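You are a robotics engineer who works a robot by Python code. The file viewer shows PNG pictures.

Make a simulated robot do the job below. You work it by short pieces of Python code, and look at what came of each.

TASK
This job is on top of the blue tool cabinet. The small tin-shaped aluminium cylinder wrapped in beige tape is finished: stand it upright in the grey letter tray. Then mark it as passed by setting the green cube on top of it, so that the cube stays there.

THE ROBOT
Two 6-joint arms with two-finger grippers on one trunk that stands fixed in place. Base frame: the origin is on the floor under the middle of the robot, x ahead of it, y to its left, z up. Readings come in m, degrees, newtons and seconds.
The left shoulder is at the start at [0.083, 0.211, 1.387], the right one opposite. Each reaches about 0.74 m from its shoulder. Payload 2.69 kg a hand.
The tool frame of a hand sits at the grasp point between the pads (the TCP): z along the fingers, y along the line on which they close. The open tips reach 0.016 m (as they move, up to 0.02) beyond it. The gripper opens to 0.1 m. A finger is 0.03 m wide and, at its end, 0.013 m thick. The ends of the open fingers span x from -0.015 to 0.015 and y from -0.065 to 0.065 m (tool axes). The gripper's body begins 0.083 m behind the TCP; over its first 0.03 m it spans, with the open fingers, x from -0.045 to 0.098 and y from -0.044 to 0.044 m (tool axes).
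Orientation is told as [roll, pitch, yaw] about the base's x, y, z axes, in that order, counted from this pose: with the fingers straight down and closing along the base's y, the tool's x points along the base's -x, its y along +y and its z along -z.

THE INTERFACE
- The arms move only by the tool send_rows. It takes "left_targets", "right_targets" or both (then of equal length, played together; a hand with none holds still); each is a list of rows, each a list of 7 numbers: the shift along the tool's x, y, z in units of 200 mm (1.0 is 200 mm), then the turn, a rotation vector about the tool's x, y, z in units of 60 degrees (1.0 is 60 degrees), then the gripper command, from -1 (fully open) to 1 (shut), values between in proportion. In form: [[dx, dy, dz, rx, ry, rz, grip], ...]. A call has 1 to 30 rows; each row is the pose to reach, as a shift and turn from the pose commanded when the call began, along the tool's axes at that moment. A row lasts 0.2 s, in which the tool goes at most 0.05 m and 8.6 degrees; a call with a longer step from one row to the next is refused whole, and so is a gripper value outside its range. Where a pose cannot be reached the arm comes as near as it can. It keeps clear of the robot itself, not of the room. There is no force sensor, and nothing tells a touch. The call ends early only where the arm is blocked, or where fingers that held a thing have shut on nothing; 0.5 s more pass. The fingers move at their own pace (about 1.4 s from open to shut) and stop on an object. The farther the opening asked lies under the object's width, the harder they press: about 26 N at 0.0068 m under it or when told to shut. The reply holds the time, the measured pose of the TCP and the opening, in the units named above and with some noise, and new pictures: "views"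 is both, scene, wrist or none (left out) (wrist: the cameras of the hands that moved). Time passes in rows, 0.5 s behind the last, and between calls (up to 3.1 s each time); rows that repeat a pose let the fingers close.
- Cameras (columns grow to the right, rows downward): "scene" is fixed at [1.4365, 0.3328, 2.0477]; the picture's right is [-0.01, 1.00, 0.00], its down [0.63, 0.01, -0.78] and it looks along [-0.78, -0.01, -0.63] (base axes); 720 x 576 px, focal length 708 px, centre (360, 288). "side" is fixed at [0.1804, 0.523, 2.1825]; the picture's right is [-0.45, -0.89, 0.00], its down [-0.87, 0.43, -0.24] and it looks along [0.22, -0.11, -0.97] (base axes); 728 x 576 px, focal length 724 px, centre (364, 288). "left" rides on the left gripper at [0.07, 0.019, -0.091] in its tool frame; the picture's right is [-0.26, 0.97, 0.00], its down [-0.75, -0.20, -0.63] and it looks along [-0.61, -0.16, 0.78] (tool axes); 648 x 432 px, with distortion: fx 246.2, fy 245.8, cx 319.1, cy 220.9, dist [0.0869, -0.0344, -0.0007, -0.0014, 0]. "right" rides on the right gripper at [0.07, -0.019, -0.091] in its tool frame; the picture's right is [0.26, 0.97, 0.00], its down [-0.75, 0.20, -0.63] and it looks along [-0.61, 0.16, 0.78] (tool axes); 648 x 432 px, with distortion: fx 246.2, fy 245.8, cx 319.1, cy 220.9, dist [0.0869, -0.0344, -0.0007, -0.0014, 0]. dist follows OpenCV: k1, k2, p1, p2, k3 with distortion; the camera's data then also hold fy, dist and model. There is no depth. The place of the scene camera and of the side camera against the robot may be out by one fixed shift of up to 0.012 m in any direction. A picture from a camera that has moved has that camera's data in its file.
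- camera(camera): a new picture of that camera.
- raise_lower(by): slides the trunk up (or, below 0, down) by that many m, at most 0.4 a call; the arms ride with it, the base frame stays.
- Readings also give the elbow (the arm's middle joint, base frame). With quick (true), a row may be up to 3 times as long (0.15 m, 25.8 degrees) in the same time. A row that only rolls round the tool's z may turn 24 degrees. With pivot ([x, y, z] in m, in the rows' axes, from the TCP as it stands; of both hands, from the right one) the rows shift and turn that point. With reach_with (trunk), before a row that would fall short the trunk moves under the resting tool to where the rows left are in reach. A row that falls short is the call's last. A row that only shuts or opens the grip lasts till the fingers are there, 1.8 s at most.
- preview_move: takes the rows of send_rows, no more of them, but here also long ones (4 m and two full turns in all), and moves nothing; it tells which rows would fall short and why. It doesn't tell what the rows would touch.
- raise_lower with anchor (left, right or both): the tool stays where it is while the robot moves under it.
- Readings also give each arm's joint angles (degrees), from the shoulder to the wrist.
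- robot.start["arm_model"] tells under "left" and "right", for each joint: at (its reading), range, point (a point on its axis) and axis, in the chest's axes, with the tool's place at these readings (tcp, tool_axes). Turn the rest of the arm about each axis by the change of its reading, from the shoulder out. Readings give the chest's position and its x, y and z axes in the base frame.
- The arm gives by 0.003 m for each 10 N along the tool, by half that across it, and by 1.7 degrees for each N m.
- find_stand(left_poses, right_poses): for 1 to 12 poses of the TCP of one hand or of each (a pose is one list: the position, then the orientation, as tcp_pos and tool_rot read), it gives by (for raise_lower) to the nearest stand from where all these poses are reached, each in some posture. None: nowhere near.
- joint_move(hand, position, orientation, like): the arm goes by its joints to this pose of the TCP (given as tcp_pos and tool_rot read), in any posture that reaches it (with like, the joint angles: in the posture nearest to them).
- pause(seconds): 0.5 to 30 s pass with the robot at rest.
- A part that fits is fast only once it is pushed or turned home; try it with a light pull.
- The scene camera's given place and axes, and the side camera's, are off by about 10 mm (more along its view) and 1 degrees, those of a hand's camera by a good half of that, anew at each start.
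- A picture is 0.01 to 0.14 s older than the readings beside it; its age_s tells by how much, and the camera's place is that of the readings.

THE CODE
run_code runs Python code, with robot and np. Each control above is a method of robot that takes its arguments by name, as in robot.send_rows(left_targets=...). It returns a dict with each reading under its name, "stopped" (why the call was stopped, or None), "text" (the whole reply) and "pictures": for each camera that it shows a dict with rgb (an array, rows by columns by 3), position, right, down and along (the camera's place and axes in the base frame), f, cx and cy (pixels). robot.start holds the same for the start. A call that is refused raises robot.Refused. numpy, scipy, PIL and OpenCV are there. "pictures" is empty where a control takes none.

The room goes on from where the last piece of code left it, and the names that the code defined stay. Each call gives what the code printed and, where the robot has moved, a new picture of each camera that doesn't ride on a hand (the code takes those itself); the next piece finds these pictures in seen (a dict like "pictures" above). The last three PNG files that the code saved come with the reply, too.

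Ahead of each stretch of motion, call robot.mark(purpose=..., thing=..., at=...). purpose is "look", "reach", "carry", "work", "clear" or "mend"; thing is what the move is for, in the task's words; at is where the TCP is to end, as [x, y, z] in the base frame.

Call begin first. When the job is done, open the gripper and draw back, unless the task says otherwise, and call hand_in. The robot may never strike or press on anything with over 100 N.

Request:
begin()

```text
The code runs in /workdir/runs/start0.
time_s: 0.0
left_tcp_pos: [0.1811, 0.267, 1.3914]
left_tool_rot: [0.0, 0.0, 0.0]
left_finger_gap: 0.1
left_joint angles: [44.1, 116.9, 0.0, 131.6, -40.1, 103.1, -129.2]
left_elbow: [0.069, 0.4667, 1.5262]
right_tcp_pos: [0.5625, -0.2129, 1.095]
right_tool_rot: [0.0, 0.0, 0.0]
right_finger_gap: 0.1
right_joint angles: [52.7, 6.5, 0.0, 63.2, 11.5, -113.4, 13.2]
right_elbow: [0.3252, -0.2031, 1.2311]
trunk travel left (down, up): [-0.94, 0.0]
chest position: [-0.0005, 0.0005, 1.3828]
chest axes: [[1.0, 0.0, -0.0001], [0.0, 1.0, -0.0001], [0.0001, 0.0001, 1.0]]
at 0 s; pictures: scene, side
```

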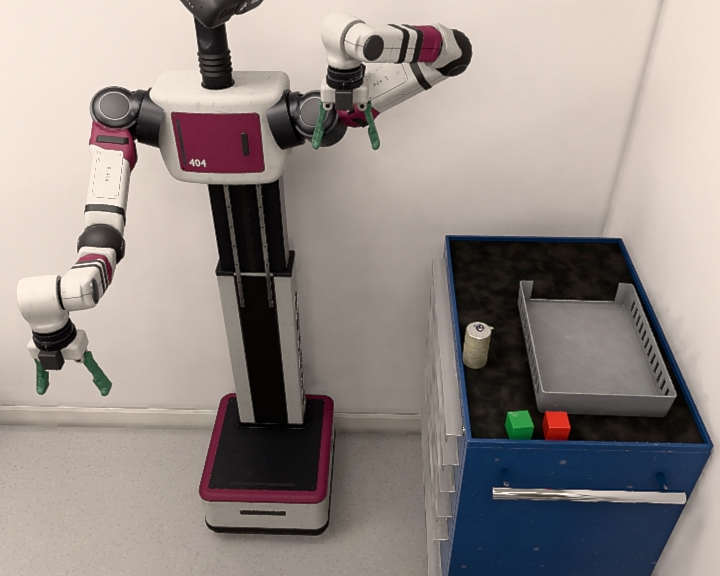

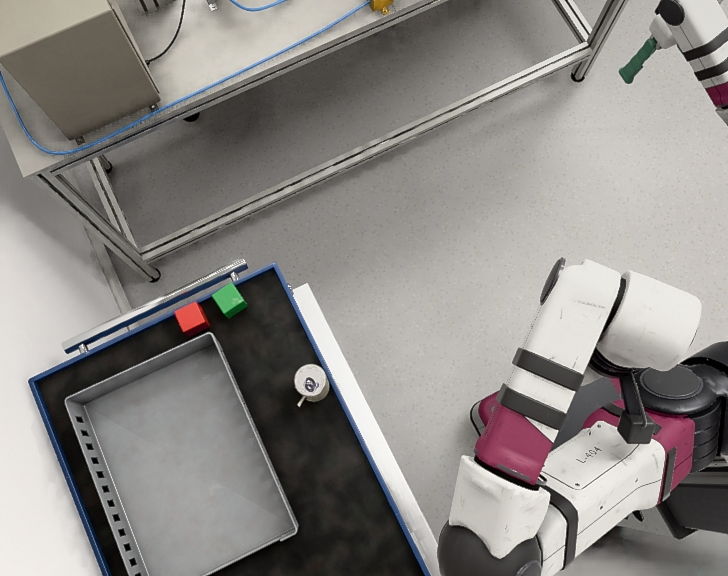

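```python
from PIL import Image
import cv2
print(robot.start.keys())
print(robot.start['arm_model'])
P=robot.start['pictures']
for k,v in P.items(): print(k,{a:b for a,b in v.items() if a!='rgb'})
def crop(p,box,s,name):
    im=Image.fromarray(p['rgb']).crop(box); im=im.resize((im.width*s,im.height*s),Image.BICUBIC); im.save(name)
crop(P['scene'],(440,290,600,460),6,'a.png')
crop(P['side'],(160,260,350,430),6,'b.png')
r=robot.camera(camera='left'); Image.fromarray(r['pictures']['left']['rgb']).save('c.png')
print({a:b for a,b in r['pictures']['left'].items() if a!='rgb'})
```

```text
dict_keys(['stopped', 'text', 'time_s', 'left_tcp_pos', 'left_tool_rot', 'left_finger_gap', 'left_joint angles', 'left_elbow', 'right_tcp_pos', 'right_tool_rot', 'right_finger_gap', 'right_joint angles', 'right_elbow', 'trunk travel left (down, up)', 'chest position', 'chest axes', 'pictures', 'arm_model'])
{'left': {'at': [44.07, 116.91, 0.0, 131.63, -40.05, 103.1, -129.18], 'range': [[-66.0, 170.0], [-23.0, 147.0], [0.0, 0.0], [2.0, 144.0], [-164.0, 164.0], [-115.0, 115.0], [-172.0, 172.0]], 'point': [[0.0698, 0.1479, 0.0001], [0.083, 0.2105, 0.0052], [0.0729, 0.2887, 0.0403], [0.069, 0.4654, 0.1406], [0.126, 0.4234, 0.1782], [0.1803, 0.2666, 0.2144], [0.1803, 0.2666, 0.1594]], 'axis': [[0.0, -0.9553, -0.2956], [0.7183, -0.2056, 0.6646], [0.0, 0.0, 0.0], [0.6857, 0.3707, -0.6265], [-0.615, 0.7554, -0.2262], [0.7754, 0.6315, 0.0005], [-0.0001, -0.0007, 1.0]], 'slides': [False, False, False, False, False, False, False], 'tcp': [0.1803, 0.2667, 0.0094], 'tool_axes': [[-1.0, 0.0004, -0.0001], [0.0004, 1.0, 0.0007], [0.0001, 0.0007, -1.0]]}, 'right': {'at': [52.75, 6.52, 0.0, 63.16, 11.5, -113.42, 13.22], 'range': [[-66.0, 170.0], [-23.0, 147.0], [0.0, 0.0], [2.0, 144.0], [-164.0, 164.0], [-115.0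, 115.0], [-172.0, 172.0]], 'point': [[0.0698, -0.1481, 0.0001], [0.0849, -0.2102, 0.0072], [0.1524, -0.2101, -0.0465], [0.3266, -0.2034, -0.151], [0.4056, -0.1904, -0.1459], [0.5616, -0.2122, -0.0822], [0.5616, -0.2122, -0.1372]], 'axis': [[0.0, -0.9554, 0.2954], [-0.6052, -0.2352, -0.7605], [0.0, 0.0, 0.0], [0.1473, -0.972, 0.1833], [0.8932, 0.2103, 0.3974], [0.2291, -0.9734, 0.0003], [0.0001, -0.0003, -1.0]], 'slides': [False, False, False, False, False, False, False], 'tcp': [0.5616, -0.2122, -0.2872], 'tool_axes': [[-1.0, -0.0005, -0.0001], [-0.0005, 1.0, -0.0003], [0.0001, -0.0003, -1.0]]}}
scene {'position': array([1.4365, 0.3328, 2.0477]), 'right': array([-0.0129,  0.9999,  0.    ]), 'down': array([ 0.628 ,  0.0081, -0.7782]), 'along': array([-0.7781, -0.01  , -0.628 ]), 'f': 708.0, 'cx': 360.0, 'cy': 288.0, 'age_s': 0.08}
right {'position': array([ 0.4903, -0.2316,  1.1865]), 'right': array([-2.590e-01,  9.659e-01,  5.000e-04]), 'down': array([0.7513, 0.2011, 0.6286]), 'along': array([ 0.6071,  0.1632, -0.7777]), 'f': 246.2, 'cx': 319.1, 'cy': 220.9, 'fy': 245.8, 'dist': array([ 0.0869, -0.0344, -0.0007, -0.0014,  0.    ]), 'model': 'radial', 'age_s': 0.044}
left {'position': array([0.1115, 0.2863, 1.4837]), 'right': array([ 2.581e-01,  9.662e-01, -1.000e-04]), 'down': array([ 0.7507, -0.2005,  0.6294]), 'along': array([ 0.6082, -0.1625, -0.7771]), 'f': 246.2, 'cx': 319.1, 'cy': 220.9, 'fy': 245.8, 'dist': array([ 0.0869, -0.0344, -0.0007, -0.0014,  0.    ]), 'model': 'radial', 'age_s': 0.043}
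side {'position': array([0.1804, 0.523 , 2.1825]), 'right': array([-0.4462, -0.8949,  0.    ]), 'down': array([-0.868 ,  0.4328, -0.2434]), 'along': array([ 0.2179, -0.1086, -0.9699]), 'f': 724.3, 'cx': 364.0, 'cy': 288.0, 'age_s': 0.073}
{'position': array([0.1115, 0.2863, 1.4837]), 'right': array([ 2.581e-01,  9.662e-01, -1.000e-04]), 'down': array([ 0.7507, -0.2005,  0.6294]), 'along': array([ 0.6082, -0.1625, -0.7771]), 'f': 246.2, 'cx': 319.1, 'cy': 220.9, 'fy': 245.8, 'dist': array([ 0.0869, -0.0344, -0.0007, -0.0014,  0.    ]), 'model': 'radial', 'age_s': 0.043}
at 0 s; pictures: a.png, b.png, c.png
```

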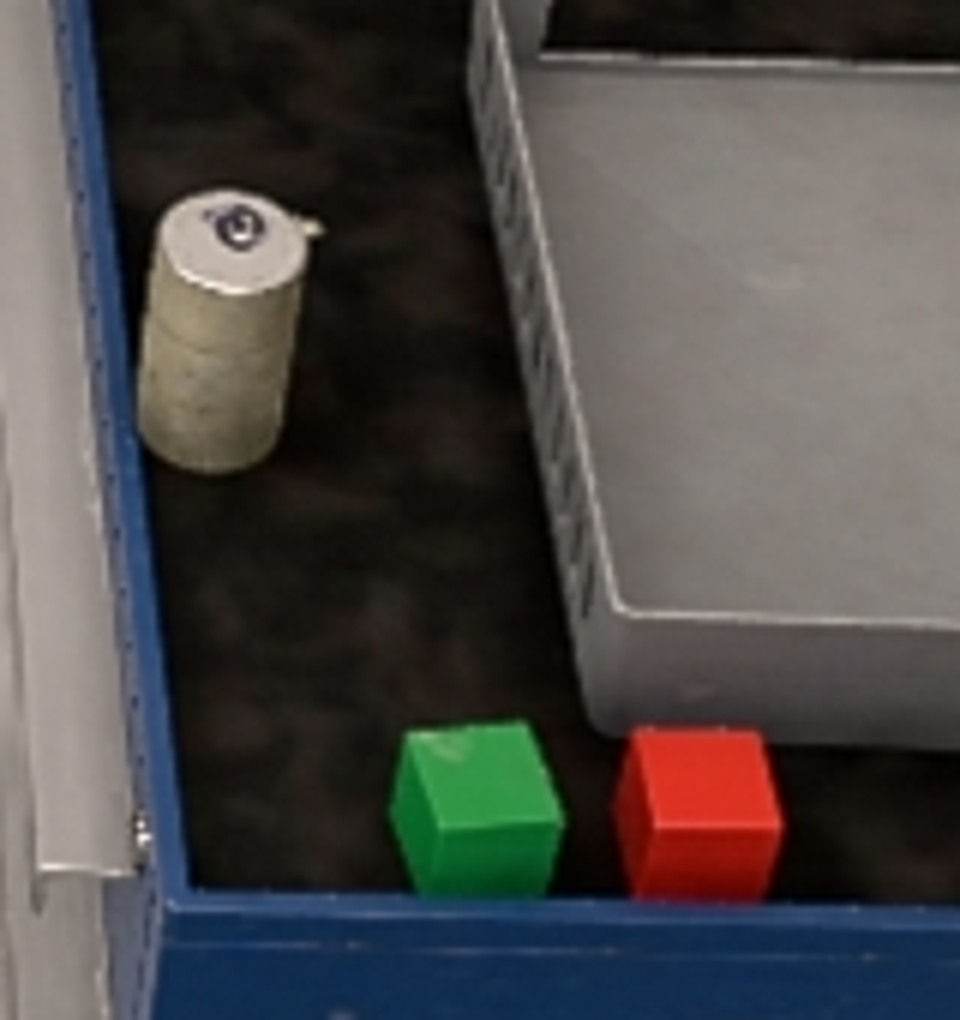

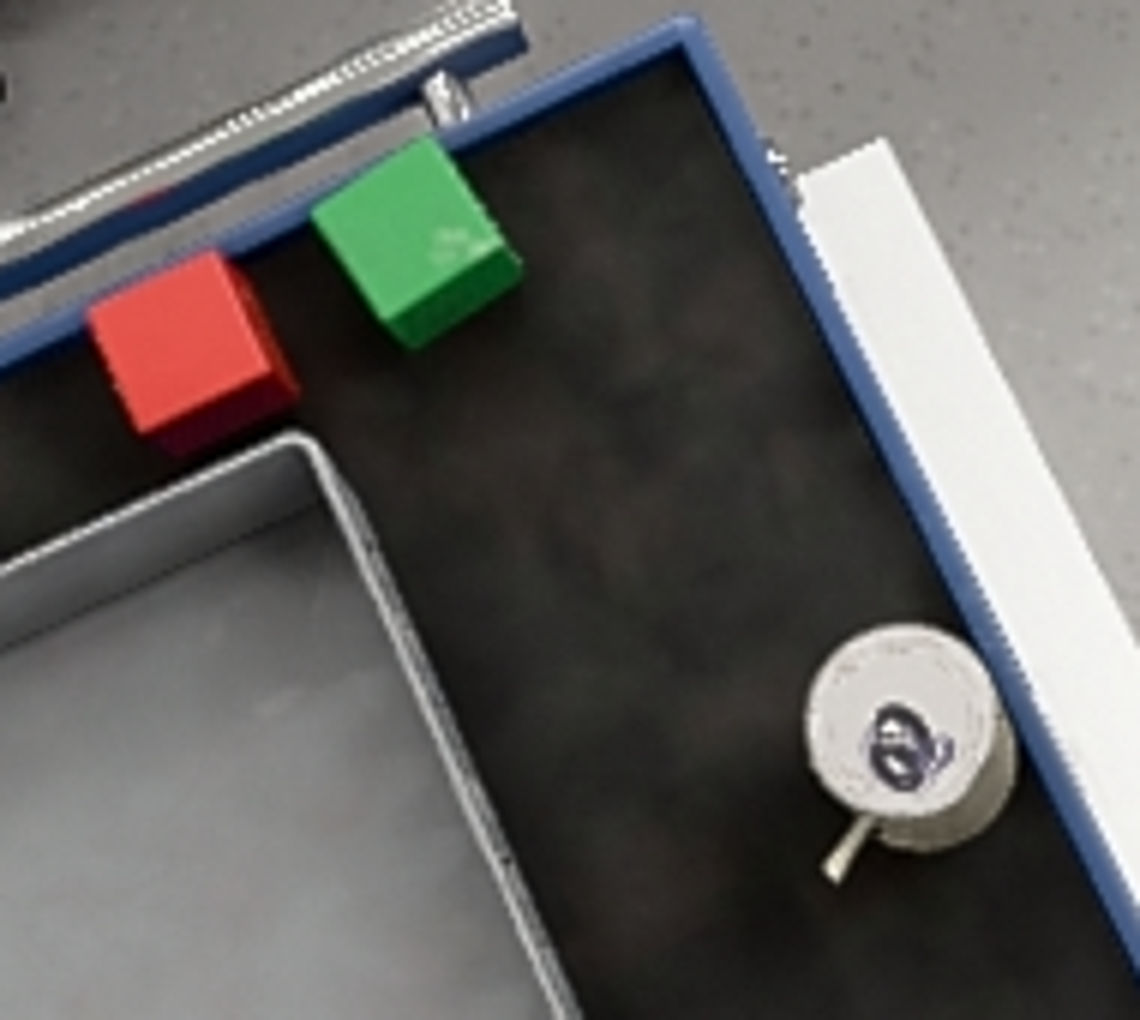

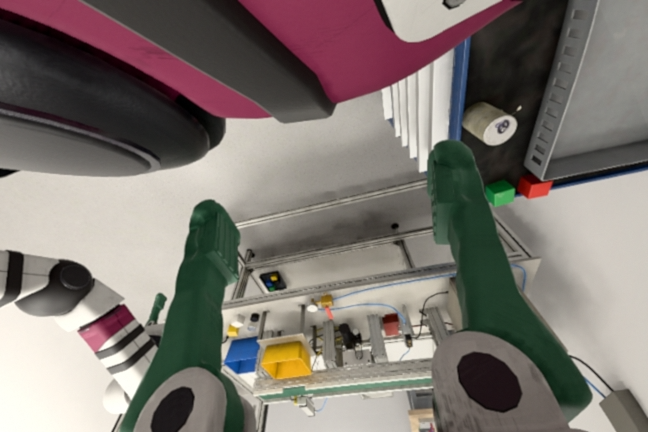

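```python
L0=r['pictures']['left']
def ray(p,uv):
    u,v=uv
    if 'dist' in p:
        K=np.array([[p['f'],0,p['cx']],[0,p['fy'],p['cy']],[0,0,1]])
        x,y=cv2.undistortPoints(np.array([[[u,v]]],float),K,np.array(p['dist']))[0,0]
    else:
        x=(u-p['cx'])/p['f']; y=(v-p['cy'])/p['f']
    d=p['along']+x*p['right']+y*p['down']
    return np.array(p['position']),d/np.linalg.norm(d)
def tri(*obs):
    A=np.zeros((3,3));b=np.zeros(3);rs=[ray(*o) for o in obs]
    for o,d in rs:
        M=np.eye(3)-np.outer(d,d);A+=M;b+=M@o
    X=np.linalg.solve(A,b)
    return X.round(4),[round(float(np.linalg.norm(np.cross(X-o,d))),4) for o,d in rs]
def onz(p,uv,z):
    o,d=ray(p,uv); return (o+d*(z-o[2])/d[2]).round(4)
def proj(p,X):
    X=np.atleast_2d(X)-p['position']
    c=np.stack([X@p['right'],X@p['down'],X@p['along']],1)
    if 'dist' in p:
        K=np.array([[p['f'],0,p['cx']],[0,p['fy'],p['cy']],[0,0,1]])
        return cv2.projectPoints(c,np.zeros(3),np.zeros(3),K,np.array(p['dist']))[0][:,0]
    return np.stack([c[:,0]/c[:,2]*p['f']+p['cx'],c[:,1]/c[:,2]*p['f']+p['cy']],1)
S=P['scene'];D=P['side']
sa=lambda x,y:(440+x/6-.5,290+y/6-.5)
sb=lambda x,y:(160+x/6-.5,260+y/6-.5)
print('cyl top',tri((S,sa(233,242)),(D,sb(903,720))))
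print('tab',tri((S,sa(320,228)),(D,sb(830,880))))
for a,b in [((441,828),(428,135)),((563,820),(312,213)),((525,720),(386,322)),((405,731),(504,245))]:
    print('green',tri((S,sa(*a)),(D,sb(*b))))
for a,b in [((656,826),(214,250)),((784,826),(87,313)),((760,729),(142,436)),((633,729),(271,370))]:
    print('red',tri((S,sa(*a)),(D,sb(*b))))
print('cab corner',tri((S,sa(172,903)),(D,sb(685,22))))
print('cab corner2',tri((S,(711,447)),(D,(29,381))))
print('tray corner',tri((S,sa(620,608)),(D,sb(300,435))))
crop(S,(490,220,720,460),4,'a.png')
crop(D,(20,310,330,576),4,'b.png')
crop(L0,(440,70,580,220),7,'c.png')
```

```text
cyl top (array([0.3421, 0.5509, 1.0568]), [0.0137, 0.0137])
tab (array([0.3155, 0.5863, 1.0394]), [0.0139, 0.0139])
green (array([0.5571, 0.5984, 1.0033]), [0.0119, 0.0119])
green (array([0.5519, 0.6373, 1.0013]), [0.0124, 0.0124])
green (array([0.5132, 0.6313, 1.0044]), [0.0126, 0.0126])
green (array([0.5183, 0.5925, 1.0047]), [0.0121, 0.0121])
red (array([0.5544, 0.666 , 1.0016]), [0.0125, 0.0125])
red (array([0.554 , 0.7055, 1.0014]), [0.0132, 0.0132])
red (array([0.5149, 0.7057, 1.0025]), [0.0136, 0.0136])
red (array([0.5155, 0.6656, 1.003 ]), [0.0128, 0.0128])
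cab corner (array([0.5635, 0.518 , 0.9737]), [0.0101, 0.0101])
cab corner2 (array([0.5666, 0.9776, 0.9605]), [0.0136, 0.0136])
tray corner (array([0.488 , 0.6625, 1.0299]), [0.0126, 0.0126])
at 0 s; pictures: a.png, b.png, c.png
```

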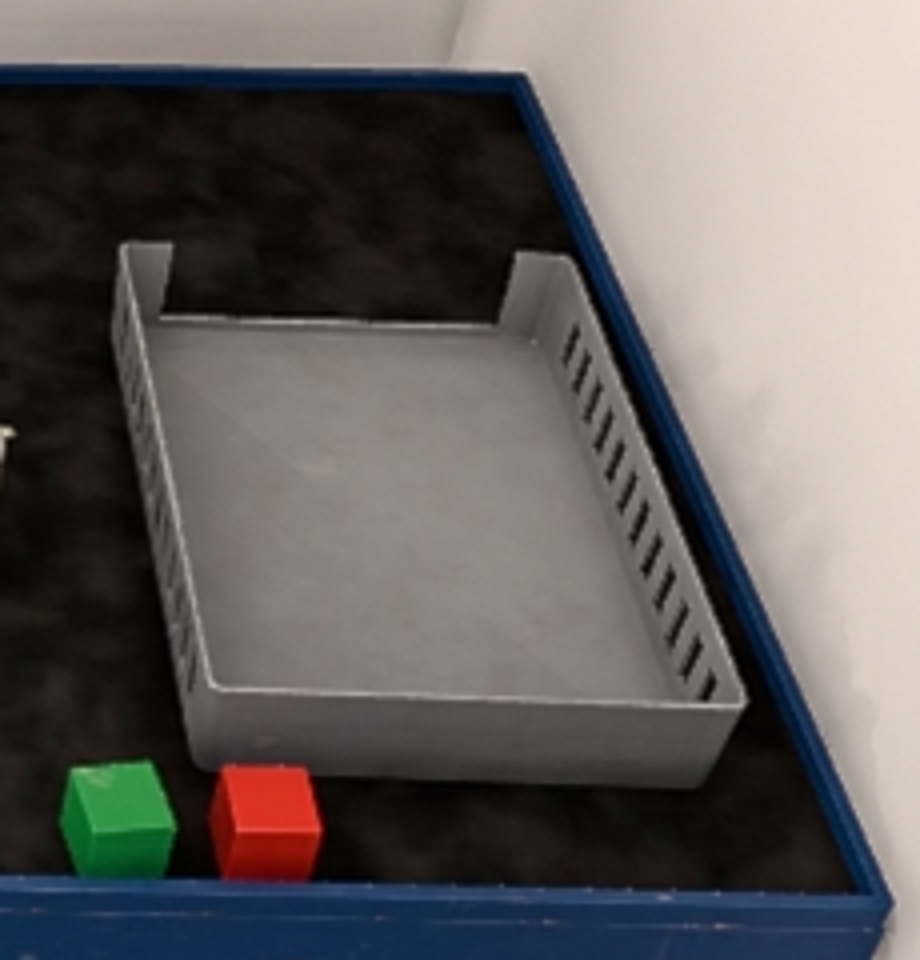

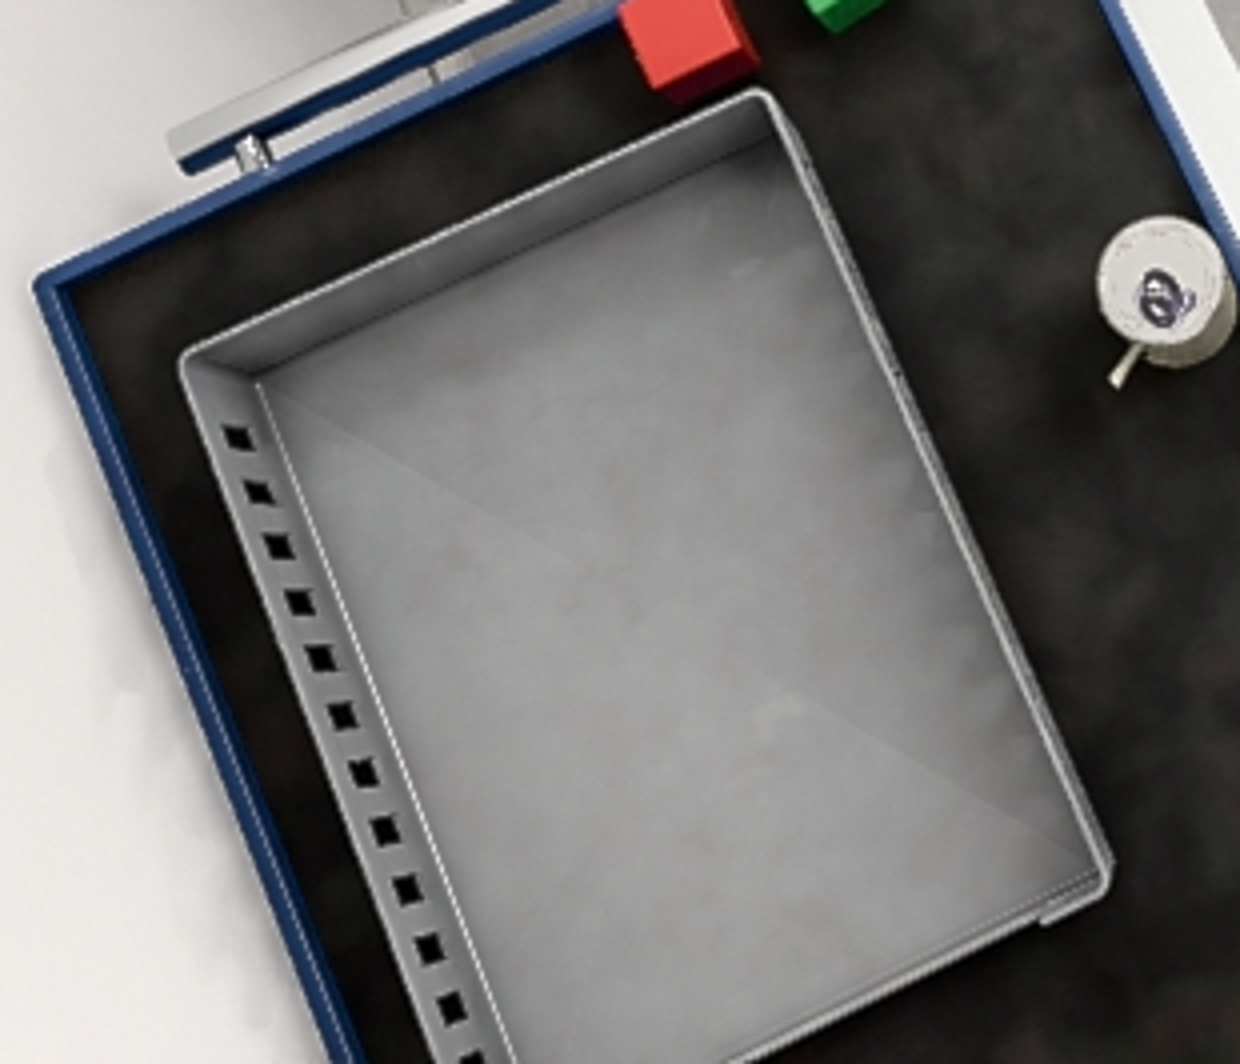

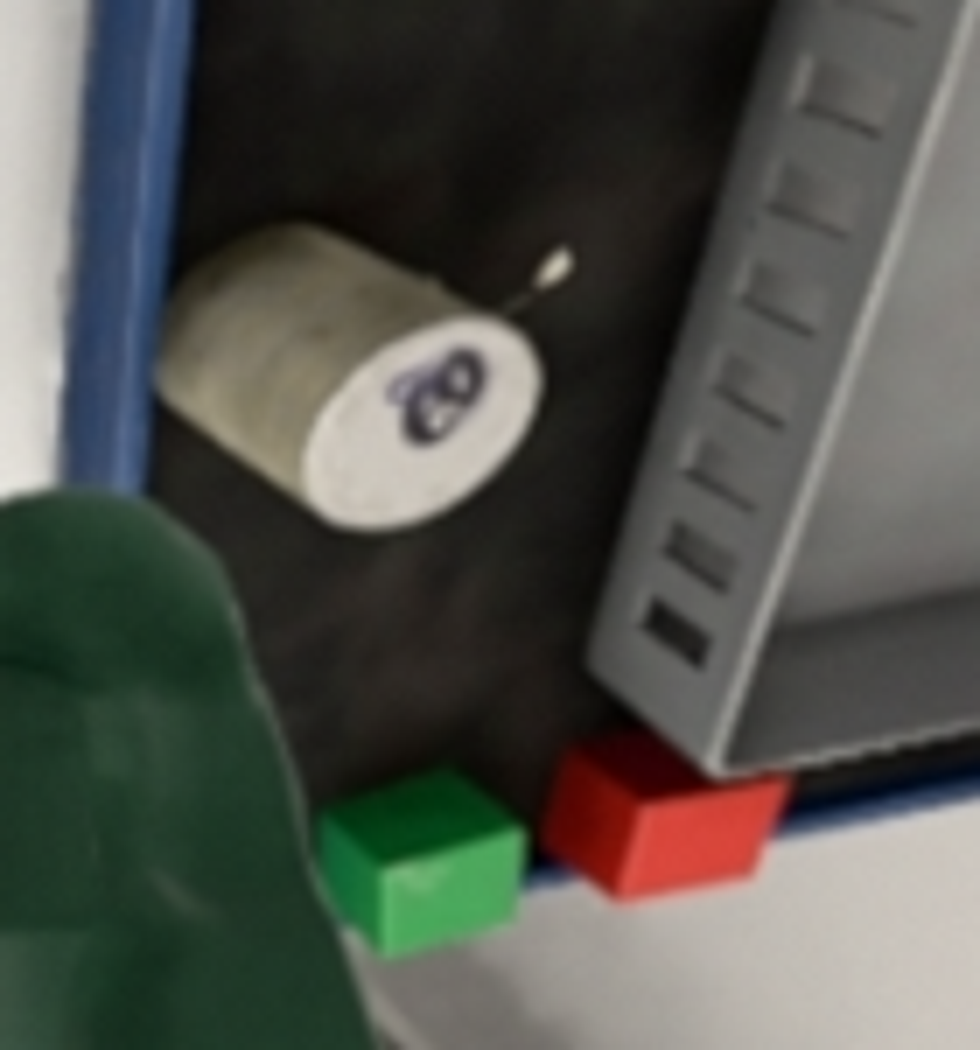

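```python
sc=lambda x,y:(440+x/7-.5,70+y/7-.5)
print('cyl top',tri((S,sa(233,242)),(L0,sc(421,421))),tri((D,sb(903,720)),(L0,sc(421,421))))
print('green',tri((S,sa(405,731)),(L0,sc(385,862))),tri((D,sb(504,245)),(L0,sc(385,862))))
def cr(p,box,s):
    im=Image.fromarray(p['rgb']).crop(box); return np.array(im.resize((im.width*s,im.height*s),Image.BICUBIC))
def mark(img,box,s,uv,c=(255,0,0)):
    for u,v in uv:
        cv2.drawMarker(img,(int(round((u+.5-box[0])*s)),int(round((v+.5-box[1])*s))),c,cv2.MARKER_CROSS,12,1)
    return img
lt=np.array(robot.start['left_tcp_pos']);rt=np.array(robot.start['right_tcp_pos'])
tips=lambda t:np.array([t+[0,s*.0565,-.016] for s in(-1,1)])
b1=(300,80,400,170);b2=(20,320,120,410);b3=(610,20,710,110)
i1=mark(cr(S,b1,8),b1,8,proj(S,tips(lt)));i2=mark(cr(S,b2,8),b2,8,proj(S,tips(rt)));i3=mark(cr(D,b3,8),b3,8,proj(D,tips(rt)))
Image.fromarray(np.hstack([i1,i2])).save('a.png');Image.fromarray(i3).save('b.png')
crop(S,(420,220,720,576),3,'c.png')
```

```text
cyl top (array([0.3398, 0.5564, 1.0467]), [0.0106, 0.0106]) (array([0.3379, 0.5388, 1.0541]), [0.0025, 0.0025])
green (array([0.5169, 0.5986, 0.9968]), [0.0081, 0.0081]) (array([0.5134, 0.5831, 1.0033]), [0.0036, 0.0036])
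at 0 s; pictures: a.png, b.png, c.png
```

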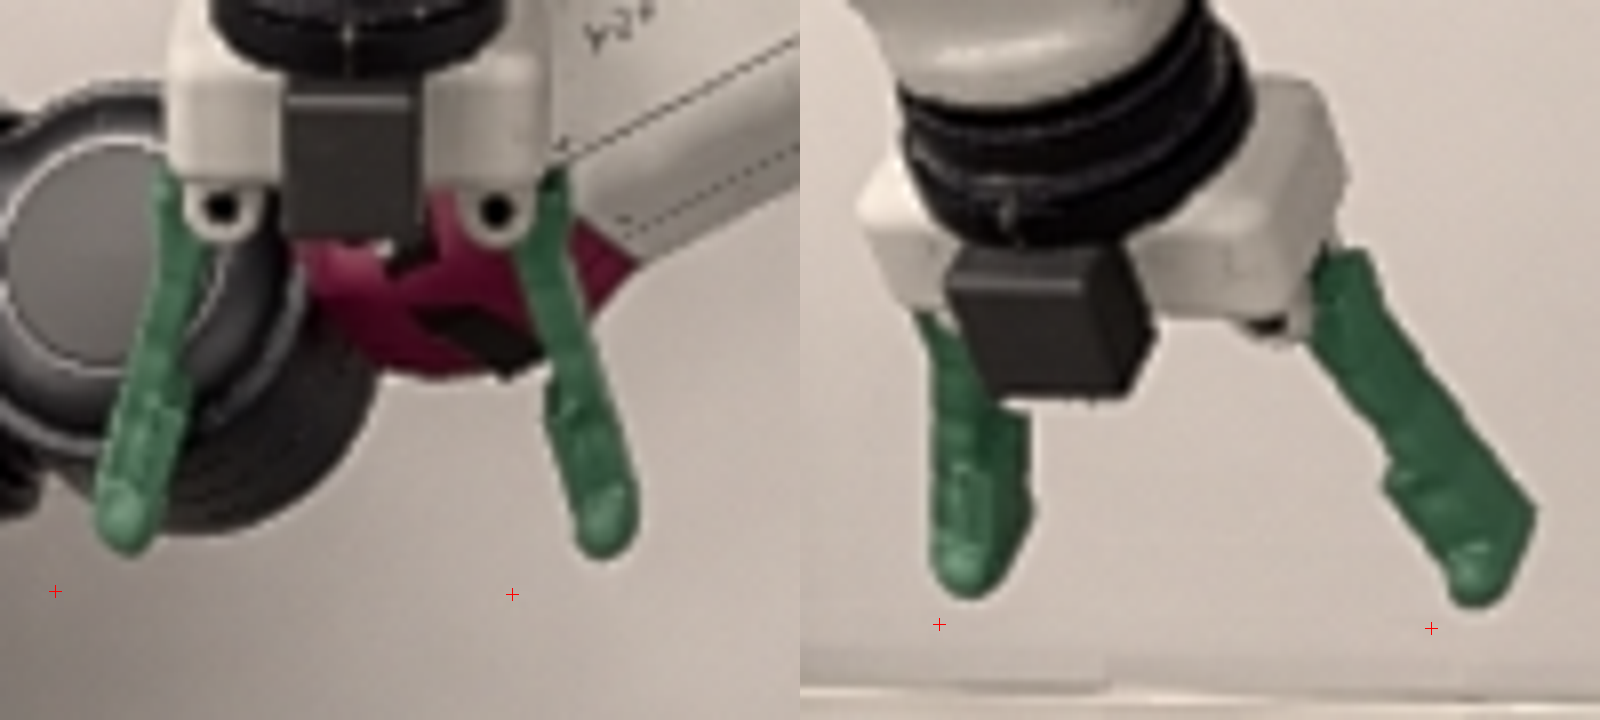

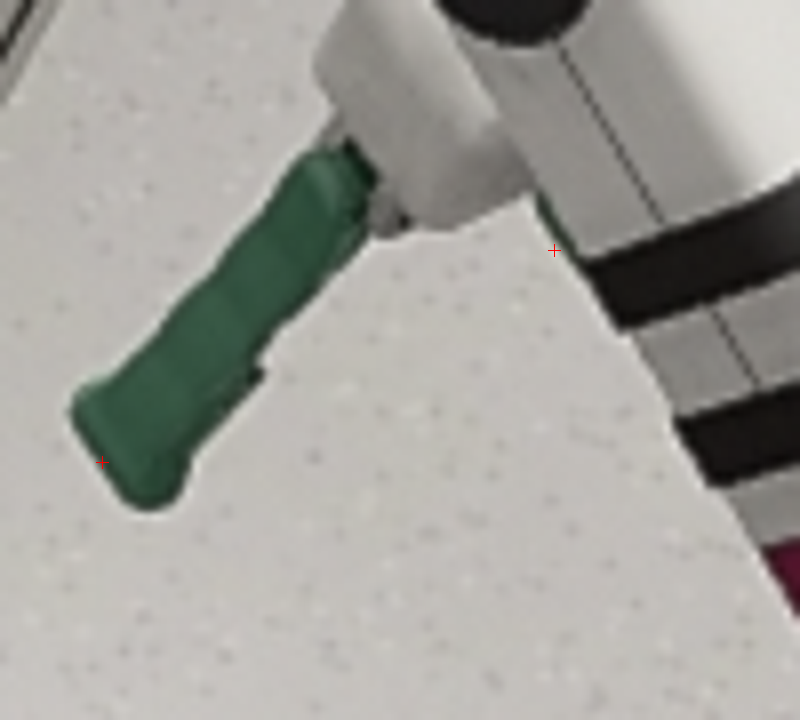

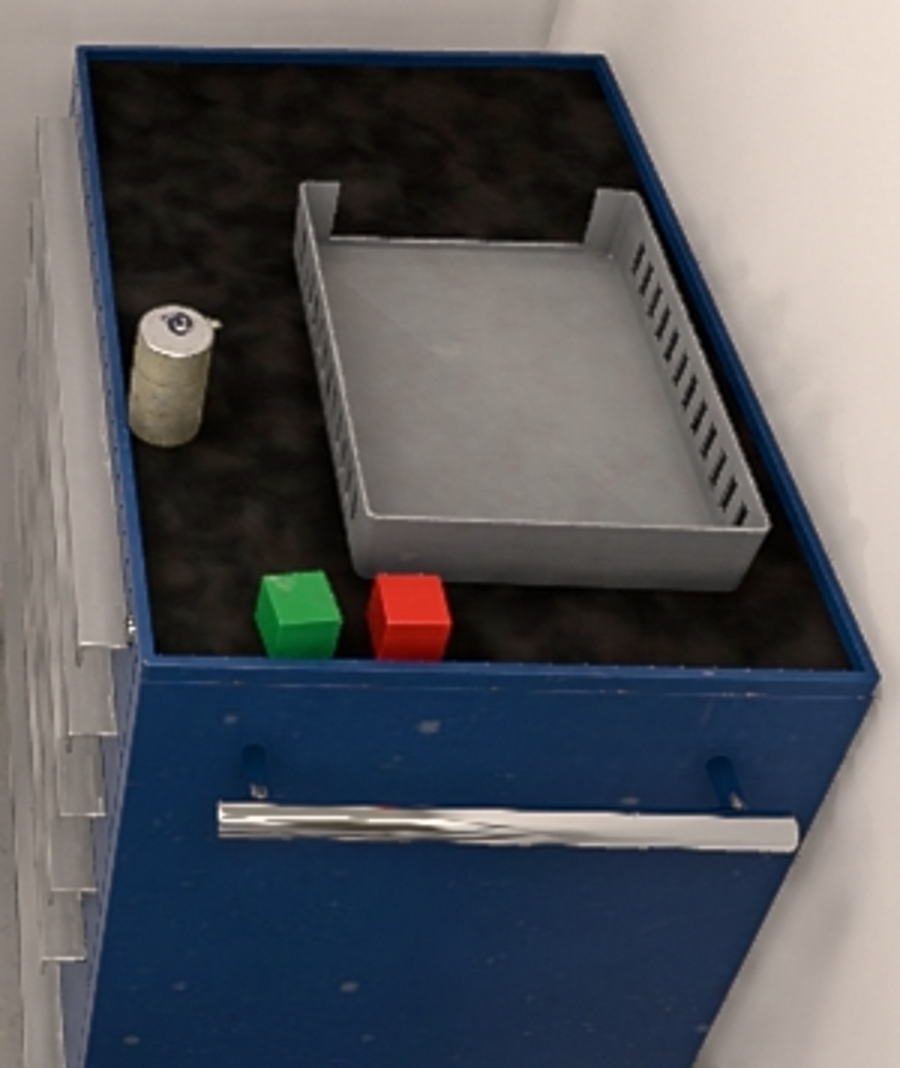

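```python
from scipy.optimize import least_squares
from scipy.spatial.transform import Rotation as Rot
R0=np.diag([-1.,1,-1])
def Rtool(rpy): return Rot.from_euler('xyz',rpy,degrees=True).as_matrix()@R0
def adj(p,x):
    M=np.stack([p['right'],p['down'],p['along']],1)
    U,_,Vt=np.linalg.svd(M);M=U@Vt
    M2=M@Rot.from_rotvec(x[3:6]).as_matrix()
    q=dict(p);q['position']=p['position']+M@x[:3];q['right'],q['down'],q['along']=M2.T
    return q
px=lambda b,s:(lambda x,y:(b[0]+x/s-.5,b[1]+y/s-.5))
s4=px((490,220),4);d4=px((20,310),4);s3=px((420,220),3)
views={'S':(S,0),'D':(D,1),'L0':(L0,2)}
obs={'cyl':{'S':sa(233,242),'D':sb(903,720),'L0':sc(421,421)},
'tab':{'S':sa(318,228),'D':sb(833,875),'L0':sc(561,258)},
'g1':{'S':sa(441,828),'D':sb(428,135),'L0':sc(385,957)},
'g2':{'S':sa(563,820),'D':sb(312,213),'L0':sc(512,920)},
'g3':{'S':sa(525,720),'D':sb(386,322),'L0':sc(527,828)},
'g4':{'S':sa(405,731),'D':sb(504,245),'L0':sc(385,862)},
'r1':{'S':sa(656,826),'D':sb(214,250),'L0':sc(618,900)},
'r2':{'S':sa(784,826),'D':sb(87,313),'L0':sc(755,876)},
'r3':{'S':sa(760,729),'D':sb(142,436),'L0':sc(790,777)},
'r4':{'S':sa(633,729),'D':sb(271,370),'L0':sc(648,810)},
'c1':{'S':sa(175,903),'D':sb(686,24)},
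'c2':{'S':s4(884,900),'D':d4(42,284)},
'c3':{'S':s3(80,48)},'c4':{'S':s3(602,57)},
't1':{'S':sa(620,608),'D':sb(302,435),'L0':sc(718,770)},
't2':{'S':s4(744,704),'D':d4(183,360)},
't3':{'S':s4(123,245),'D':d4(1105,890)},
'gb4':{'S':sa(389,808),'D':sb(523,271),'L0':sc(319,812)},
'gb3':{'D':sb(412,350),'L0':sc(447,765)},
}
known=[('S',px(b1,8)(128,522),lt+[.011,-.058,-.01]),('S',px(b1,8)(604,525),lt+[.011,.058,-.01]),
('S',px(b2,8)(168,565),rt+[.011,-.058,-.01]),('S',px(b2,8)(676,577),rt+[.011,.058,-.01]),('D',px(b3,8)(125,445),rt+[0,.058,-.01])]
level=[['g1','g2','g3','g4','r1','r2','r3','r4'],['c1','c2','c3','c4'],['t1','t2','t3'],['gb3','gb4']]
def solve(verbose=True):
    global C,X
    names=list(obs)
    X0=[tri(*[(views[k][0],uv) for k,uv in obs[n].items()])[0] if len(obs[n])>1 else onz(views[list(obs[n])[0]][0],list(obs[n].values())[0],.97) for n in names]
    def f(x):
        c=x[:18].reshape(3,6);XX=dict(zip(names,x[18:].reshape(-1,3)))
        cams={k:adj(p,c[i]) for k,(p,i) in views.items()}
        res=[c[0,:3]/.011,c[0,3:]/.012,c[1,:3]/.011,c[1,3:]/.012,c[2,:3]/.004,c[2,3:]/.007]
        for n in names:
            for k,uv in obs[n].items(): res.append((proj(cams[k],XX[n])[0]-uv)/.6)
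        for k,uv,Y in known: res.append((proj(cams[k],Y)[0]-uv)/1.2)
        for g in level:
            z=np.array([XX[n][2] for n in g]);res.append((z-z.mean())/.0007)
        return np.concatenate(res)
    s=least_squares(f,np.concatenate([np.zeros(18),np.ravel(X0)]))
    C=s.x[:18].reshape(3,6);X=dict(zip(names,s.x[18:].reshape(-1,3)))
    sd=np.sqrt(np.diag(np.linalg.inv(s.jac.T@s.jac)))[18:].reshape(-1,3)
    print('cost',s.cost);print(C[:,:3].round(4),np.degrees(C[:,3:]).round(2))
    if verbose:
        for n,e in zip(names,sd): print(n,X[n].round(4),e.round(4))
solve()
Sa=adj(S,C[0]);Da=adj(D,C[1])
z=X['cyl'][2]
print('diam',np.linalg.norm(onz(Da,sb(806,720),z)-onz(Da,sb(1000,720),z)),np.linalg.norm(onz(Sa,sa(160,242),z)-onz(Sa,sa(307,242),z)))
for zz in (.95,.96,.97): print(zz,onz(Sa,sa(210,474),zz))
```

```text
cost 10.803127983295926
[[-0.0025  0.007   0.0114]
 [-0.0061  0.0015 -0.0021]
 [-0.0016  0.0012 -0.0002]] [[-0.28 -0.66 -0.49]
 [ 0.06 -0.01  0.23]
 [-0.03 -0.2   0.14]]
cyl [0.3443 0.5444 1.0418] [0.003  0.0021 0.003 ]
tab [0.3189 0.5783 1.0257] [0.0032 0.0022 0.0031]
g1 [0.5611 0.593  0.994 ] [0.0031 0.0023 0.0032]
g2 [0.5559 0.6312 0.9937] [0.0032 0.0024 0.0032]
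g3 [0.5168 0.6259 0.9943] [0.0032 0.0024 0.0032]
g4 [0.5217 0.5872 0.9939] [0.0031 0.0023 0.0031]
r1 [0.5575 0.6606 0.9937] [0.0033 0.0025 0.0032]
r2 [0.5573 0.6996 0.9939] [0.0034 0.0027 0.0032]
r3 [0.5184 0.6995 0.994 ] [0.0034 0.0027 0.0032]
r4 [0.5192 0.66   0.9942] [0.0033 0.0025 0.0032]
c1 [0.5677 0.5129 0.963 ] [0.0029 0.0021 0.0036]
c2 [0.5664 0.967  0.9631] [0.0043 0.0038 0.0037]
c3 [-0.1079  0.5149  0.9631] [0.0068 0.0035 0.0037]
c4 [-0.1063  0.9697  0.9631] [0.0072 0.0052 0.0037]
t1 [0.4907 0.657  1.0192] [0.0032 0.0025 0.0032]
t2 [0.4952 0.9078 1.0189] [0.004  0.0035 0.0034]
t3 [0.1477 0.6644 1.0187] [0.004  0.0027 0.0034]
gb4 [0.5231 0.5865 0.9567] [0.0031 0.0023 0.0034]
gb3 [0.5165 0.6247 0.9563] [0.0033 0.0025 0.0035]
diam 0.050937805213809514 0.050719325705296955
0.95 [0.3658 0.5444 0.95  ]
0.96 [0.3756 0.5424 0.96  ]
0.97 [0.3854 0.5404 0.97  ]
at 0 s; pictures: none, as the robot has not moved
```

```python
AM=robot.start['arm_model']['left']
q0=np.array(AM['at']);rng=np.array(AM['range']);PT=np.array(AM['point']);AX=np.array(AM['axis'])
act=[0,1,3,4,5,6]
def fk(q,cz=1.3828):
    R=np.eye(3);t=np.array([-.0005,.0005,cz]);pts=[]
    for i in range(7):
        pts.append(R@PT[i]+t)
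        if i==2: continue
        Ri=Rot.from_rotvec(AX[i]/np.linalg.norm(AX[i])*np.radians(q[i]-q0[i])).as_matrix()
        t=t+R@(PT[i]-Ri@PT[i]);R=R@Ri
    return R@np.array(AM['tcp'])+t,R@np.array(AM['tool_axes']).T,np.array(pts)
def ik(p,R,qs,cz=1.3828):
    def f(x):
        q=np.zeros(7);q[act]=x;a,b,_=fk(q,cz)
        return np.concatenate([(a-p),.2*Rot.from_matrix(b@R.T).as_rotvec()])
    s=least_squares(f,np.clip(np.array(qs)[act],rng[act,0]+.01,rng[act,1]-.01),bounds=(rng[act,0],rng[act,1]),max_nfev=60)
    q=np.zeros(7);q[act]=s.x;return q,np.linalg.norm(s.fun)
def Rlean(phi,th,top=True):
    # fingers point to azimuth phi, leaning th from vertical; camera on the upper side if top
    return Rot.from_euler('z',phi,degrees=True).as_matrix()@Rot.from_euler('y',-th,degrees=True).as_matrix()@Rtool([0,0,180 if top else 0])
def rpy(R): return Rot.from_matrix(R@R0).as_euler('xyz',degrees=True)
rs=np.random.RandomState(0)
def allik(p,R,cz,n=14):
    out=[]
    for i in range(n):
        q,e=ik(np.array(p),R,q0 if i==0 else rs.uniform(rng[:,0],rng[:,1]),cz)
        if e<5e-4 and not any(np.abs(q-o).max()<3 for o in out): out.append(q)
    return out
for nm,p,phi,th in [('cyl',[.344,.544,1.01],90,30),('cyl',[.344,.544,1.01],90,0),('tray',[.30,.74,1.015],80,30),('cubeY',[.539,.609,.982],8,35),('cubeY',[.539,.609,.982],8,45),('cubeX',[.539,.609,.99],98,45),('cubeX',[.539,.609,.99],98,55),('top',[.30,.74,1.07],60,40)]:
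    for cz in (1.3828,1.28,1.2):
        o=allik(p,Rlean(phi,th),cz,8)
        print(nm,phi,th,cz,[(q.round().astype(int).tolist(),fk(q,cz)[2][3].round(2).tolist()) for q in o])
```

```text
cyl 90 30 1.3828 [([3, 58, 0, 86, -152, 89, 87], [0.11, 0.46, 1.23]), ([2, 38, 0, 95, 8, -97, -90], [0.11, 0.39, 1.16])]
cyl 90 30 1.28 [([3, 54, 0, 112, 26, -112, -81], [0.11, 0.45, 1.11])]
cyl 90 30 1.2 [([-46, 138, 0, 90, -77, 46, 103], [0.18, 0.42, 1.36]), ([-40, 133, 0, 119, 76, -52, -42], [0.16, 0.43, 1.36])]
cyl 90 0 1.3828 [([4, 57, 0, 85, 56, -91, -93], [0.11, 0.45, 1.23]), ([7, 64, 0, 58, -116, 82, 63], [0.12, 0.47, 1.26])]
cyl 90 0 1.28 [([6, 77, 0, 68, -104, 90, 70], [0.11, 0.49, 1.22]), ([1, 76, 0, 97, 76, -93, -83], [0.1, 0.49, 1.21])]
cyl 90 0 1.2 [([8, 87, 0, 70, -95, 96, 72], [0.11, 0.5, 1.19])]
tray 80 30 1.3828 [([6, 59, 0, 52, 35, -59, -120], [0.12, 0.46, 1.24])]
tray 80 30 1.28 [([0, 82, 0, 46, -116, 61, 42], [0.1, 0.5, 1.24])]
tray 80 30 1.2 [([-4, 93, 0, 49, -105, 66, 42], [0.09, 0.5, 1.21]), ([-63, 129, 0, 74, 114, -27, -107], [0.16, 0.46, 1.31]), ([-13, 93, 0, 79, 67, -67, -107], [0.08, 0.5, 1.21])]
cubeY 8 35 1.3828 []
cubeY 8 35 1.28 [([37, 53, 0, 42, 55, -60, 159], [0.24, 0.42, 1.17]), ([59, 52, 0, 3, 57, -51, 135], [0.3, 0.4, 1.24])]
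cubeY 8 35 1.2 [([36, 60, 0, 56, 57, -71, 169], [0.23, 0.44, 1.11])]
cubeY 8 45 1.3828 []
cubeY 8 45 1.28 [([25, 54, 0, 56, 61, -49, 164], [0.2, 0.44, 1.15])]
cubeY 8 45 1.2 [([29, 65, 0, 36, -98, 53, -41], [0.2, 0.46, 1.12])]
cubeX 98 45 1.3828 []
cubeX 98 45 1.28 []
cubeX 98 45 1.2 []
cubeX 98 55 1.3828 []
cubeX 98 55 1.28 []
cubeX 98 55 1.2 []
top 60 40 1.3828 [([-13, 77, 0, 51, -110, 35, 28], [0.06, 0.49, 1.32]), ([-16, 69, 0, 76, 37, -44, -118], [0.04, 0.48, 1.28])]
top 60 40 1.28 [([-35, 100, 0, 60, -82, 30, 31], [0.06, 0.5, 1.32])]
top 60 40 1.2 []
at 0 s; pictures: none, as the robot has not moved
```

```python
from scipy.spatial.transform import Slerp
def follow(q,p,R,way,cz,n=12):
    out=[]
    for p2,R2 in way:
        sl=Slerp([0,1],Rot.from_matrix([R,R2]));em=0
        for t in np.linspace(0,1,n+1)[1:]:
            q,e=ik(p+(np.array(p2)-p)*t,sl(t).as_matrix(),q,cz);em=max(em,e)
        p=np.array(p2);R=R2
        print('  ',p,q.round().astype(int).tolist(),round(em,4),'elbow',fk(q,cz)[2][3].round(2))
Rc=Rlean(90,15,False);Rt=Rlean(80,15,False);Rg=Rlean(8,42);Rp=Rlean(45,42)
way=[([.344,.52,1.12],Rc),([.344,.544,1.012],Rc),([.344,.544,1.11],Rc),([.30,.735,1.11],Rt),([.30,.735,1.016],Rt),([.30,.72,1.11],Rt),([.49,.60,1.09],Rg),([.539,.609,.984],Rg),([.53,.609,1.10],Rg),([.30,.735,1.11],Rp),([.30,.735,1.075],Rp)]
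for cz in (1.30,1.26,1.22):
    print(cz);follow(q0,lt+[0,0,cz-1.3828],R0,way,cz)
print(robot.find_stand(left_poses=[list(p)+rpy(R).tolist() for p,R in way])['text'])
```

```text
1.3
   [0.344 0.52  1.12 ] [7, 90, 0, 89, -105, 97, -91] 0.0313 elbow [0.11 0.5  1.31]
   [0.344 0.544 1.012] [3, 75, 0, 82, -120, 89, -97] 0.0 elbow [0.11 0.49 1.23]
   [0.344 0.544 1.11 ] [6, 90, 0, 84, -106, 94, -96] 0.0 elbow [0.11 0.5  1.3 ]
   [0.3   0.735 1.11 ] [25, 85, 0, 22, -119, 82, -161] 0.0 elbow [0.15 0.49 1.3 ]
   [0.3   0.735 1.016] [27, 76, 0, 10, -121, 69, -166] 0.0 elbow [0.17 0.48 1.26]
   [0.3  0.72 1.11] [15, 87, 0, 32, -110, 82, -153] 0.0 elbow [0.13 0.5  1.3 ]
   [0.49 0.6  1.09] [13, 73, 0, 54, -92, 53, -29] 0.0 elbow [0.14 0.48 1.23]
   [0.539 0.609 0.984] [38, 54, 0, 7, -92, 45, -67] 0.0 elbow [0.24 0.43 1.2 ]
   [0.53  0.609 1.1  ] [29, 68, 0, 38, -100, 58, -36] 0.0 elbow [0.19 0.47 1.23]
   [0.3   0.735 1.11 ] [-53, 103, 0, 62, -26, 16, -25] 0.0114 elbow [0.05 0.49 1.36]
   [0.3   0.735 1.075] [-41, 94, 0, 60, -55, 19, -9] 0.0099 elbow [0.04 0.5  1.32]
1.26
   [0.344 0.52  1.12 ] [10, 95, 0, 88, -100, 100, -92] 0.0303 elbow [0.11 0.5  1.29]
   [0.344 0.544 1.012] [4, 81, 0, 83, -114, 91, -96] 0.0 elbow [0.11 0.5  1.22]
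   [0.344 0.544 1.11 ] [8, 95, 0, 83, -101, 96, -97] 0.0 elbow [0.11 0.5  1.29]
   [0.3   0.735 1.11 ] [32, 88, 0, 20, -123, 87, -162] 0.0 elbow [0.15 0.49 1.28]
   [0.3   0.735 1.016] [23, 80, 0, 19, -118, 75, -162] 0.0 elbow [0.15 0.49 1.23]
   [0.3  0.72 1.11] [20, 90, 0, 31, -112, 87, -155] 0.0 elbow [0.13 0.5  1.28]
   [0.49 0.6  1.09] [15, 78, 0, 55, -90, 57, -26] 0.0 elbow [0.14 0.49 1.21]
   [0.539 0.609 0.984] [32, 59, 0, 24, -98, 49, -51] 0.0 elbow [0.22 0.44 1.16]
   [0.53  0.609 1.1  ] [32, 71, 0, 40, -101, 62, -33] 0.0 elbow [0.19 0.47 1.21]
   [0.3   0.735 1.11 ] [-46, 104, 0, 52, -32, 31, -22] 0.0274 elbow [0.06 0.49 1.32]
   [0.3   0.735 1.075] [-52, 103, 0, 61, -27, 18, -24] 0.0265 elbow [0.05 0.49 1.32]
1.22
   [0.344 0.52  1.12 ] [16, 97, 0, 86, -99, 105, -94] 0.0281 elbow [0.11 0.49 1.27]
   [0.344 0.544 1.012] [5, 87, 0, 84, -108, 93, -96] 0.0 elbow [0.11 0.5  1.21]
   [0.344 0.544 1.11 ] [13, 98, 0, 81, -99, 101, -99] 0.0 elbow [0.11 0.5  1.27]
   [0.3   0.735 1.11 ] [44, 90, 0, 16, -134, 91, -166] 0.0 elbow [0.16 0.49 1.27]
   [0.3   0.735 1.016] [24, 84, 0, 21, -118, 80, -161] 0.0 elbow [0.15 0.49 1.21]
   [0.3  0.72 1.11] [29, 92, 0, 29, -119, 93, -158] 0.0 elbow [0.14 0.49 1.26]
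   [0.49 0.6  1.09] [18, 82, 0, 55, -90, 61, -24] 0.0 elbow [0.14 0.49 1.19]
   [0.539 0.609 0.984] [32, 63, 0, 31, -101, 54, -43] 0.0 elbow [0.21 0.46 1.14]
   [0.53  0.609 1.1  ] [37, 74, 0, 40, -103, 67, -32] 0.0 elbow [0.2  0.47 1.19]
   [0.3   0.735 1.11 ] [-38, 105, 0, 42, -38, 45, -20] 0.0359 elbow [0.07 0.49 1.29]
   [0.3   0.735 1.075] [-45, 104, 0, 51, -33, 32, -21] 0.0355 elbow [0.06 0.49 1.28]
by: None
at 0 s; pictures: scene, side
```

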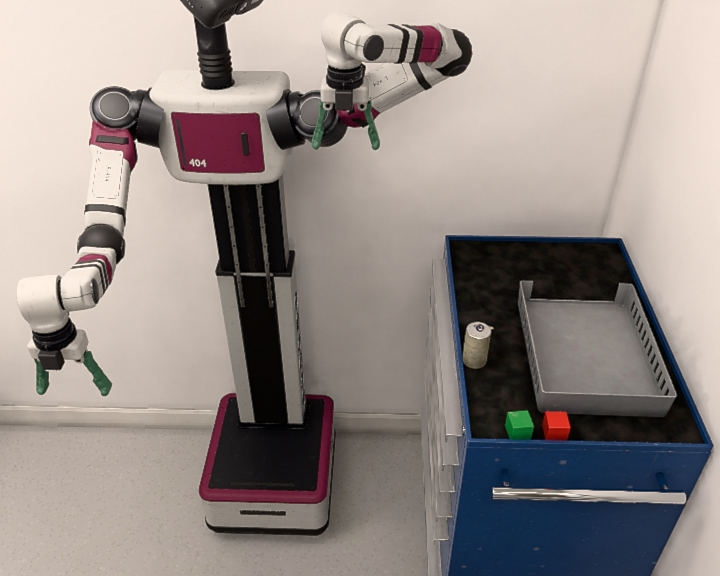

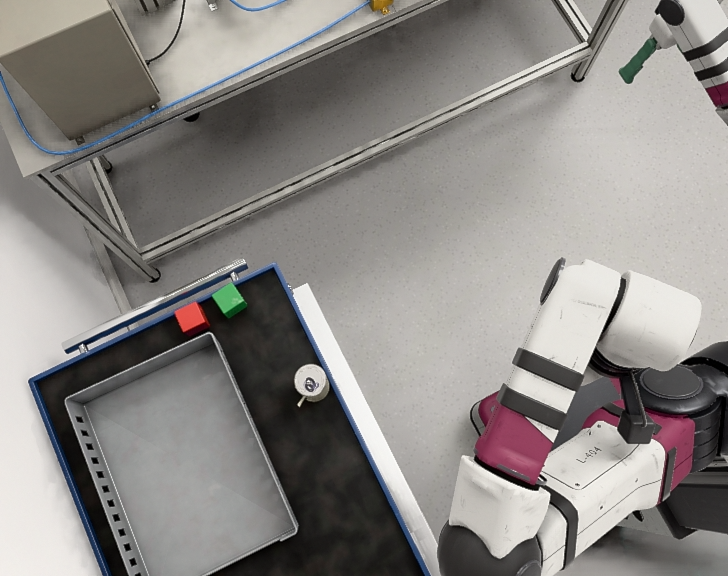

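```python
cz=1.25
qg=np.array([32,71,0,40,-101,62,-33.])
for x,y in [(.28,.735),(.32,.73)]:
    for phi in (8,20,30):
        print(x,y,phi);follow(qg,np.array([.53,.609,1.10]),Rg,[([x,y,1.11],Rlean(phi,42)),([x,y,1.075],Rlean(phi,42)),([x-.03,y-.01,1.16],Rlean(phi,42))],cz,8)
    for th in (15,20):
        print('tray',th);follow(np.array([8,95,0,83,-101,96,-97.]),np.array([.344,.544,1.11]),Rlean(90,th,False),[([x,y,1.11],Rlean(90,th,False)),([x,y,1.015],Rlean(90,th,False))],cz,6)
print('first')
Rc=Rlean(90,20,False)
p=lt+[0,0,cz-1.3828];sl=Slerp([0,1],Rot.from_matrix([R0,Rc]));p2=np.array([.344,.51,1.11])
follow(q0,p,R0,[((p+(p2-p)*t).round(3),sl(t).as_matrix()) for t in np.linspace(.1,1,10)],cz,2)
```

```text
0.28 0.735 8
   [0.28  0.735 1.11 ] [-41, 95, 0, 38, -10, 58, -79] 0.0 elbow [0.04 0.5  1.28]
   [0.28  0.735 1.075] [-29, 88, 0, 35, -24, 59, -77] 0.0 elbow [0.04 0.5  1.24]
   [0.25  0.725 1.16 ] [-55, 100, 0, 30, 6, 71, -83] 0.0153 elbow [0.04 0.5  1.3 ]
0.28 0.735 20
   [0.28  0.735 1.11 ] [-56, 101, 0, 47, 6, 47, -75] 0.0151 elbow [0.04 0.5  1.3 ]
   [0.28  0.735 1.075] [-59, 100, 0, 57, 14, 36, -83] 0.0142 elbow [0.04 0.49 1.3 ]
   [0.25  0.725 1.16 ] [-52, 101, 0, 29, 0, 68, -70] 0.0337 elbow [0.05 0.5  1.3 ]
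0.28 0.735 30
   [0.28  0.735 1.11 ] [-53, 101, 0, 47, -3, 42, -60] 0.0275 elbow [0.05 0.5  1.3 ]
   [0.28  0.735 1.075] [-57, 100, 0, 57, 5, 31, -67] 0.0265 elbow [0.04 0.5  1.3 ]
   [0.25  0.725 1.16 ] [-48, 102, 0, 28, -8, 65, -58] 0.0473 elbow [0.05 0.5  1.3 ]
tray 15
   [0.28  0.735 1.11 ] [26, 91, 0, 24, -119, 89, -151] 0.0 elbow [0.14 0.49 1.28]
   [0.28  0.735 1.015] [17, 83, 0, 24, -115, 78, -149] 0.0 elbow [0.14 0.49 1.23]
tray 20
   [0.28  0.735 1.11 ] [12, 94, 0, 35, -109, 84, -143] 0.0003 elbow [0.11 0.5  1.28]
   [0.28  0.735 1.015] [7, 84, 0, 36, -111, 74, -140] 0.0 elbow [0.11 0.5  1.23]
0.32 0.73 8
   [0.32 0.73 1.11] [-15, 90, 0, 30, -38, 64, -69] 0.0 elbow [0.07 0.5  1.25]
   [0.32  0.73  1.075] [-12, 85, 0, 29, -42, 62, -71] 0.0 elbow [0.07 0.5  1.22]
   [0.29 0.72 1.16] [-46, 102, 0, 34, -3, 66, -76] 0.0111 elbow [0.05 0.5  1.3 ]
0.32 0.73 20
   [0.32 0.73 1.11] [-48, 102, 0, 50, -5, 41, -65] 0.0054 elbow [0.05 0.5  1.3 ]
   [0.32  0.73  1.075] [-36, 93, 0, 50, -24, 39, -59] 0.0044 elbow [0.04 0.5  1.27]
   [0.29 0.72 1.16] [-43, 102, 0, 34, -10, 62, -63] 0.0283 elbow [0.06 0.5  1.31]
0.32 0.73 30
   [0.32 0.73 1.11] [-46, 102, 0, 51, -16, 36, -49] 0.0155 elbow [0.06 0.5  1.31]
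   [0.32  0.73  1.075] [-50, 101, 0, 60, -9, 25, -55] 0.0144 elbow [0.05 0.5  1.3 ]
   [0.29 0.72 1.16] [-39, 104, 0, 34, -20, 58, -49] 0.0403 elbow [0.07 0.49 1.31]
tray 15
   [0.32 0.73 1.11] [51, 85, 0, 11, -143, 87, -156] 0.0 elbow [0.19 0.48 1.29]
   [0.32  0.73  1.015] [38, 78, 0, 10, -133, 76, -154] 0.0 elbow [0.19 0.48 1.24]
tray 20
   [0.32 0.73 1.11] [33, 87, 0, 29, -129, 88, -145] 0.0 elbow [0.16 0.49 1.27]
   [0.32  0.73  1.015] [23, 79, 0, 28, -126, 77, -142] 0.0 elbow [0.15 0.49 1.22]
first
   [0.197 0.291 1.244] [49, 100, 0, 131, -48, 115, -110] 0.0021 elbow [0.13 0.48 1.34]
   [0.214 0.316 1.229] [43, 102, 0, 129, -56, 115, -109] 0.0126 elbow [0.12 0.49 1.34]
   [0.23  0.34  1.214] [37, 102, 0, 126, -63, 115, -106] 0.0201 elbow [0.12 0.49 1.33]
   [0.246 0.364 1.199] [30, 103, 0, 123, -71, 113, -105] 0.025 elbow [0.11 0.49 1.34]
   [0.263 0.388 1.184] [22, 106, 0, 118, -76, 108, -103] 0.0262 elbow [0.1  0.49 1.34]
   [0.279 0.413 1.169] [15, 108, 0, 114, -81, 103, -101] 0.026 elbow [0.1  0.48 1.35]
   [0.295 0.437 1.155] [9, 109, 0, 109, -84, 98, -98] 0.0229 elbow [0.1  0.48 1.35]
   [0.311 0.461 1.14 ] [3, 110, 0, 104, -87, 92, -94] 0.0164 elbow [0.1  0.48 1.35]
   [0.328 0.486 1.125] [-2, 111, 0, 99, -88, 86, -89] 0.0068 elbow [0.1  0.48 1.35]
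   [0.344 0.51  1.11 ] [12, 93, 0, 94, -106, 104, -87] 0.0 elbow [0.12 0.5  1.27]
at 0 s; pictures: none, as the robot has not moved
```

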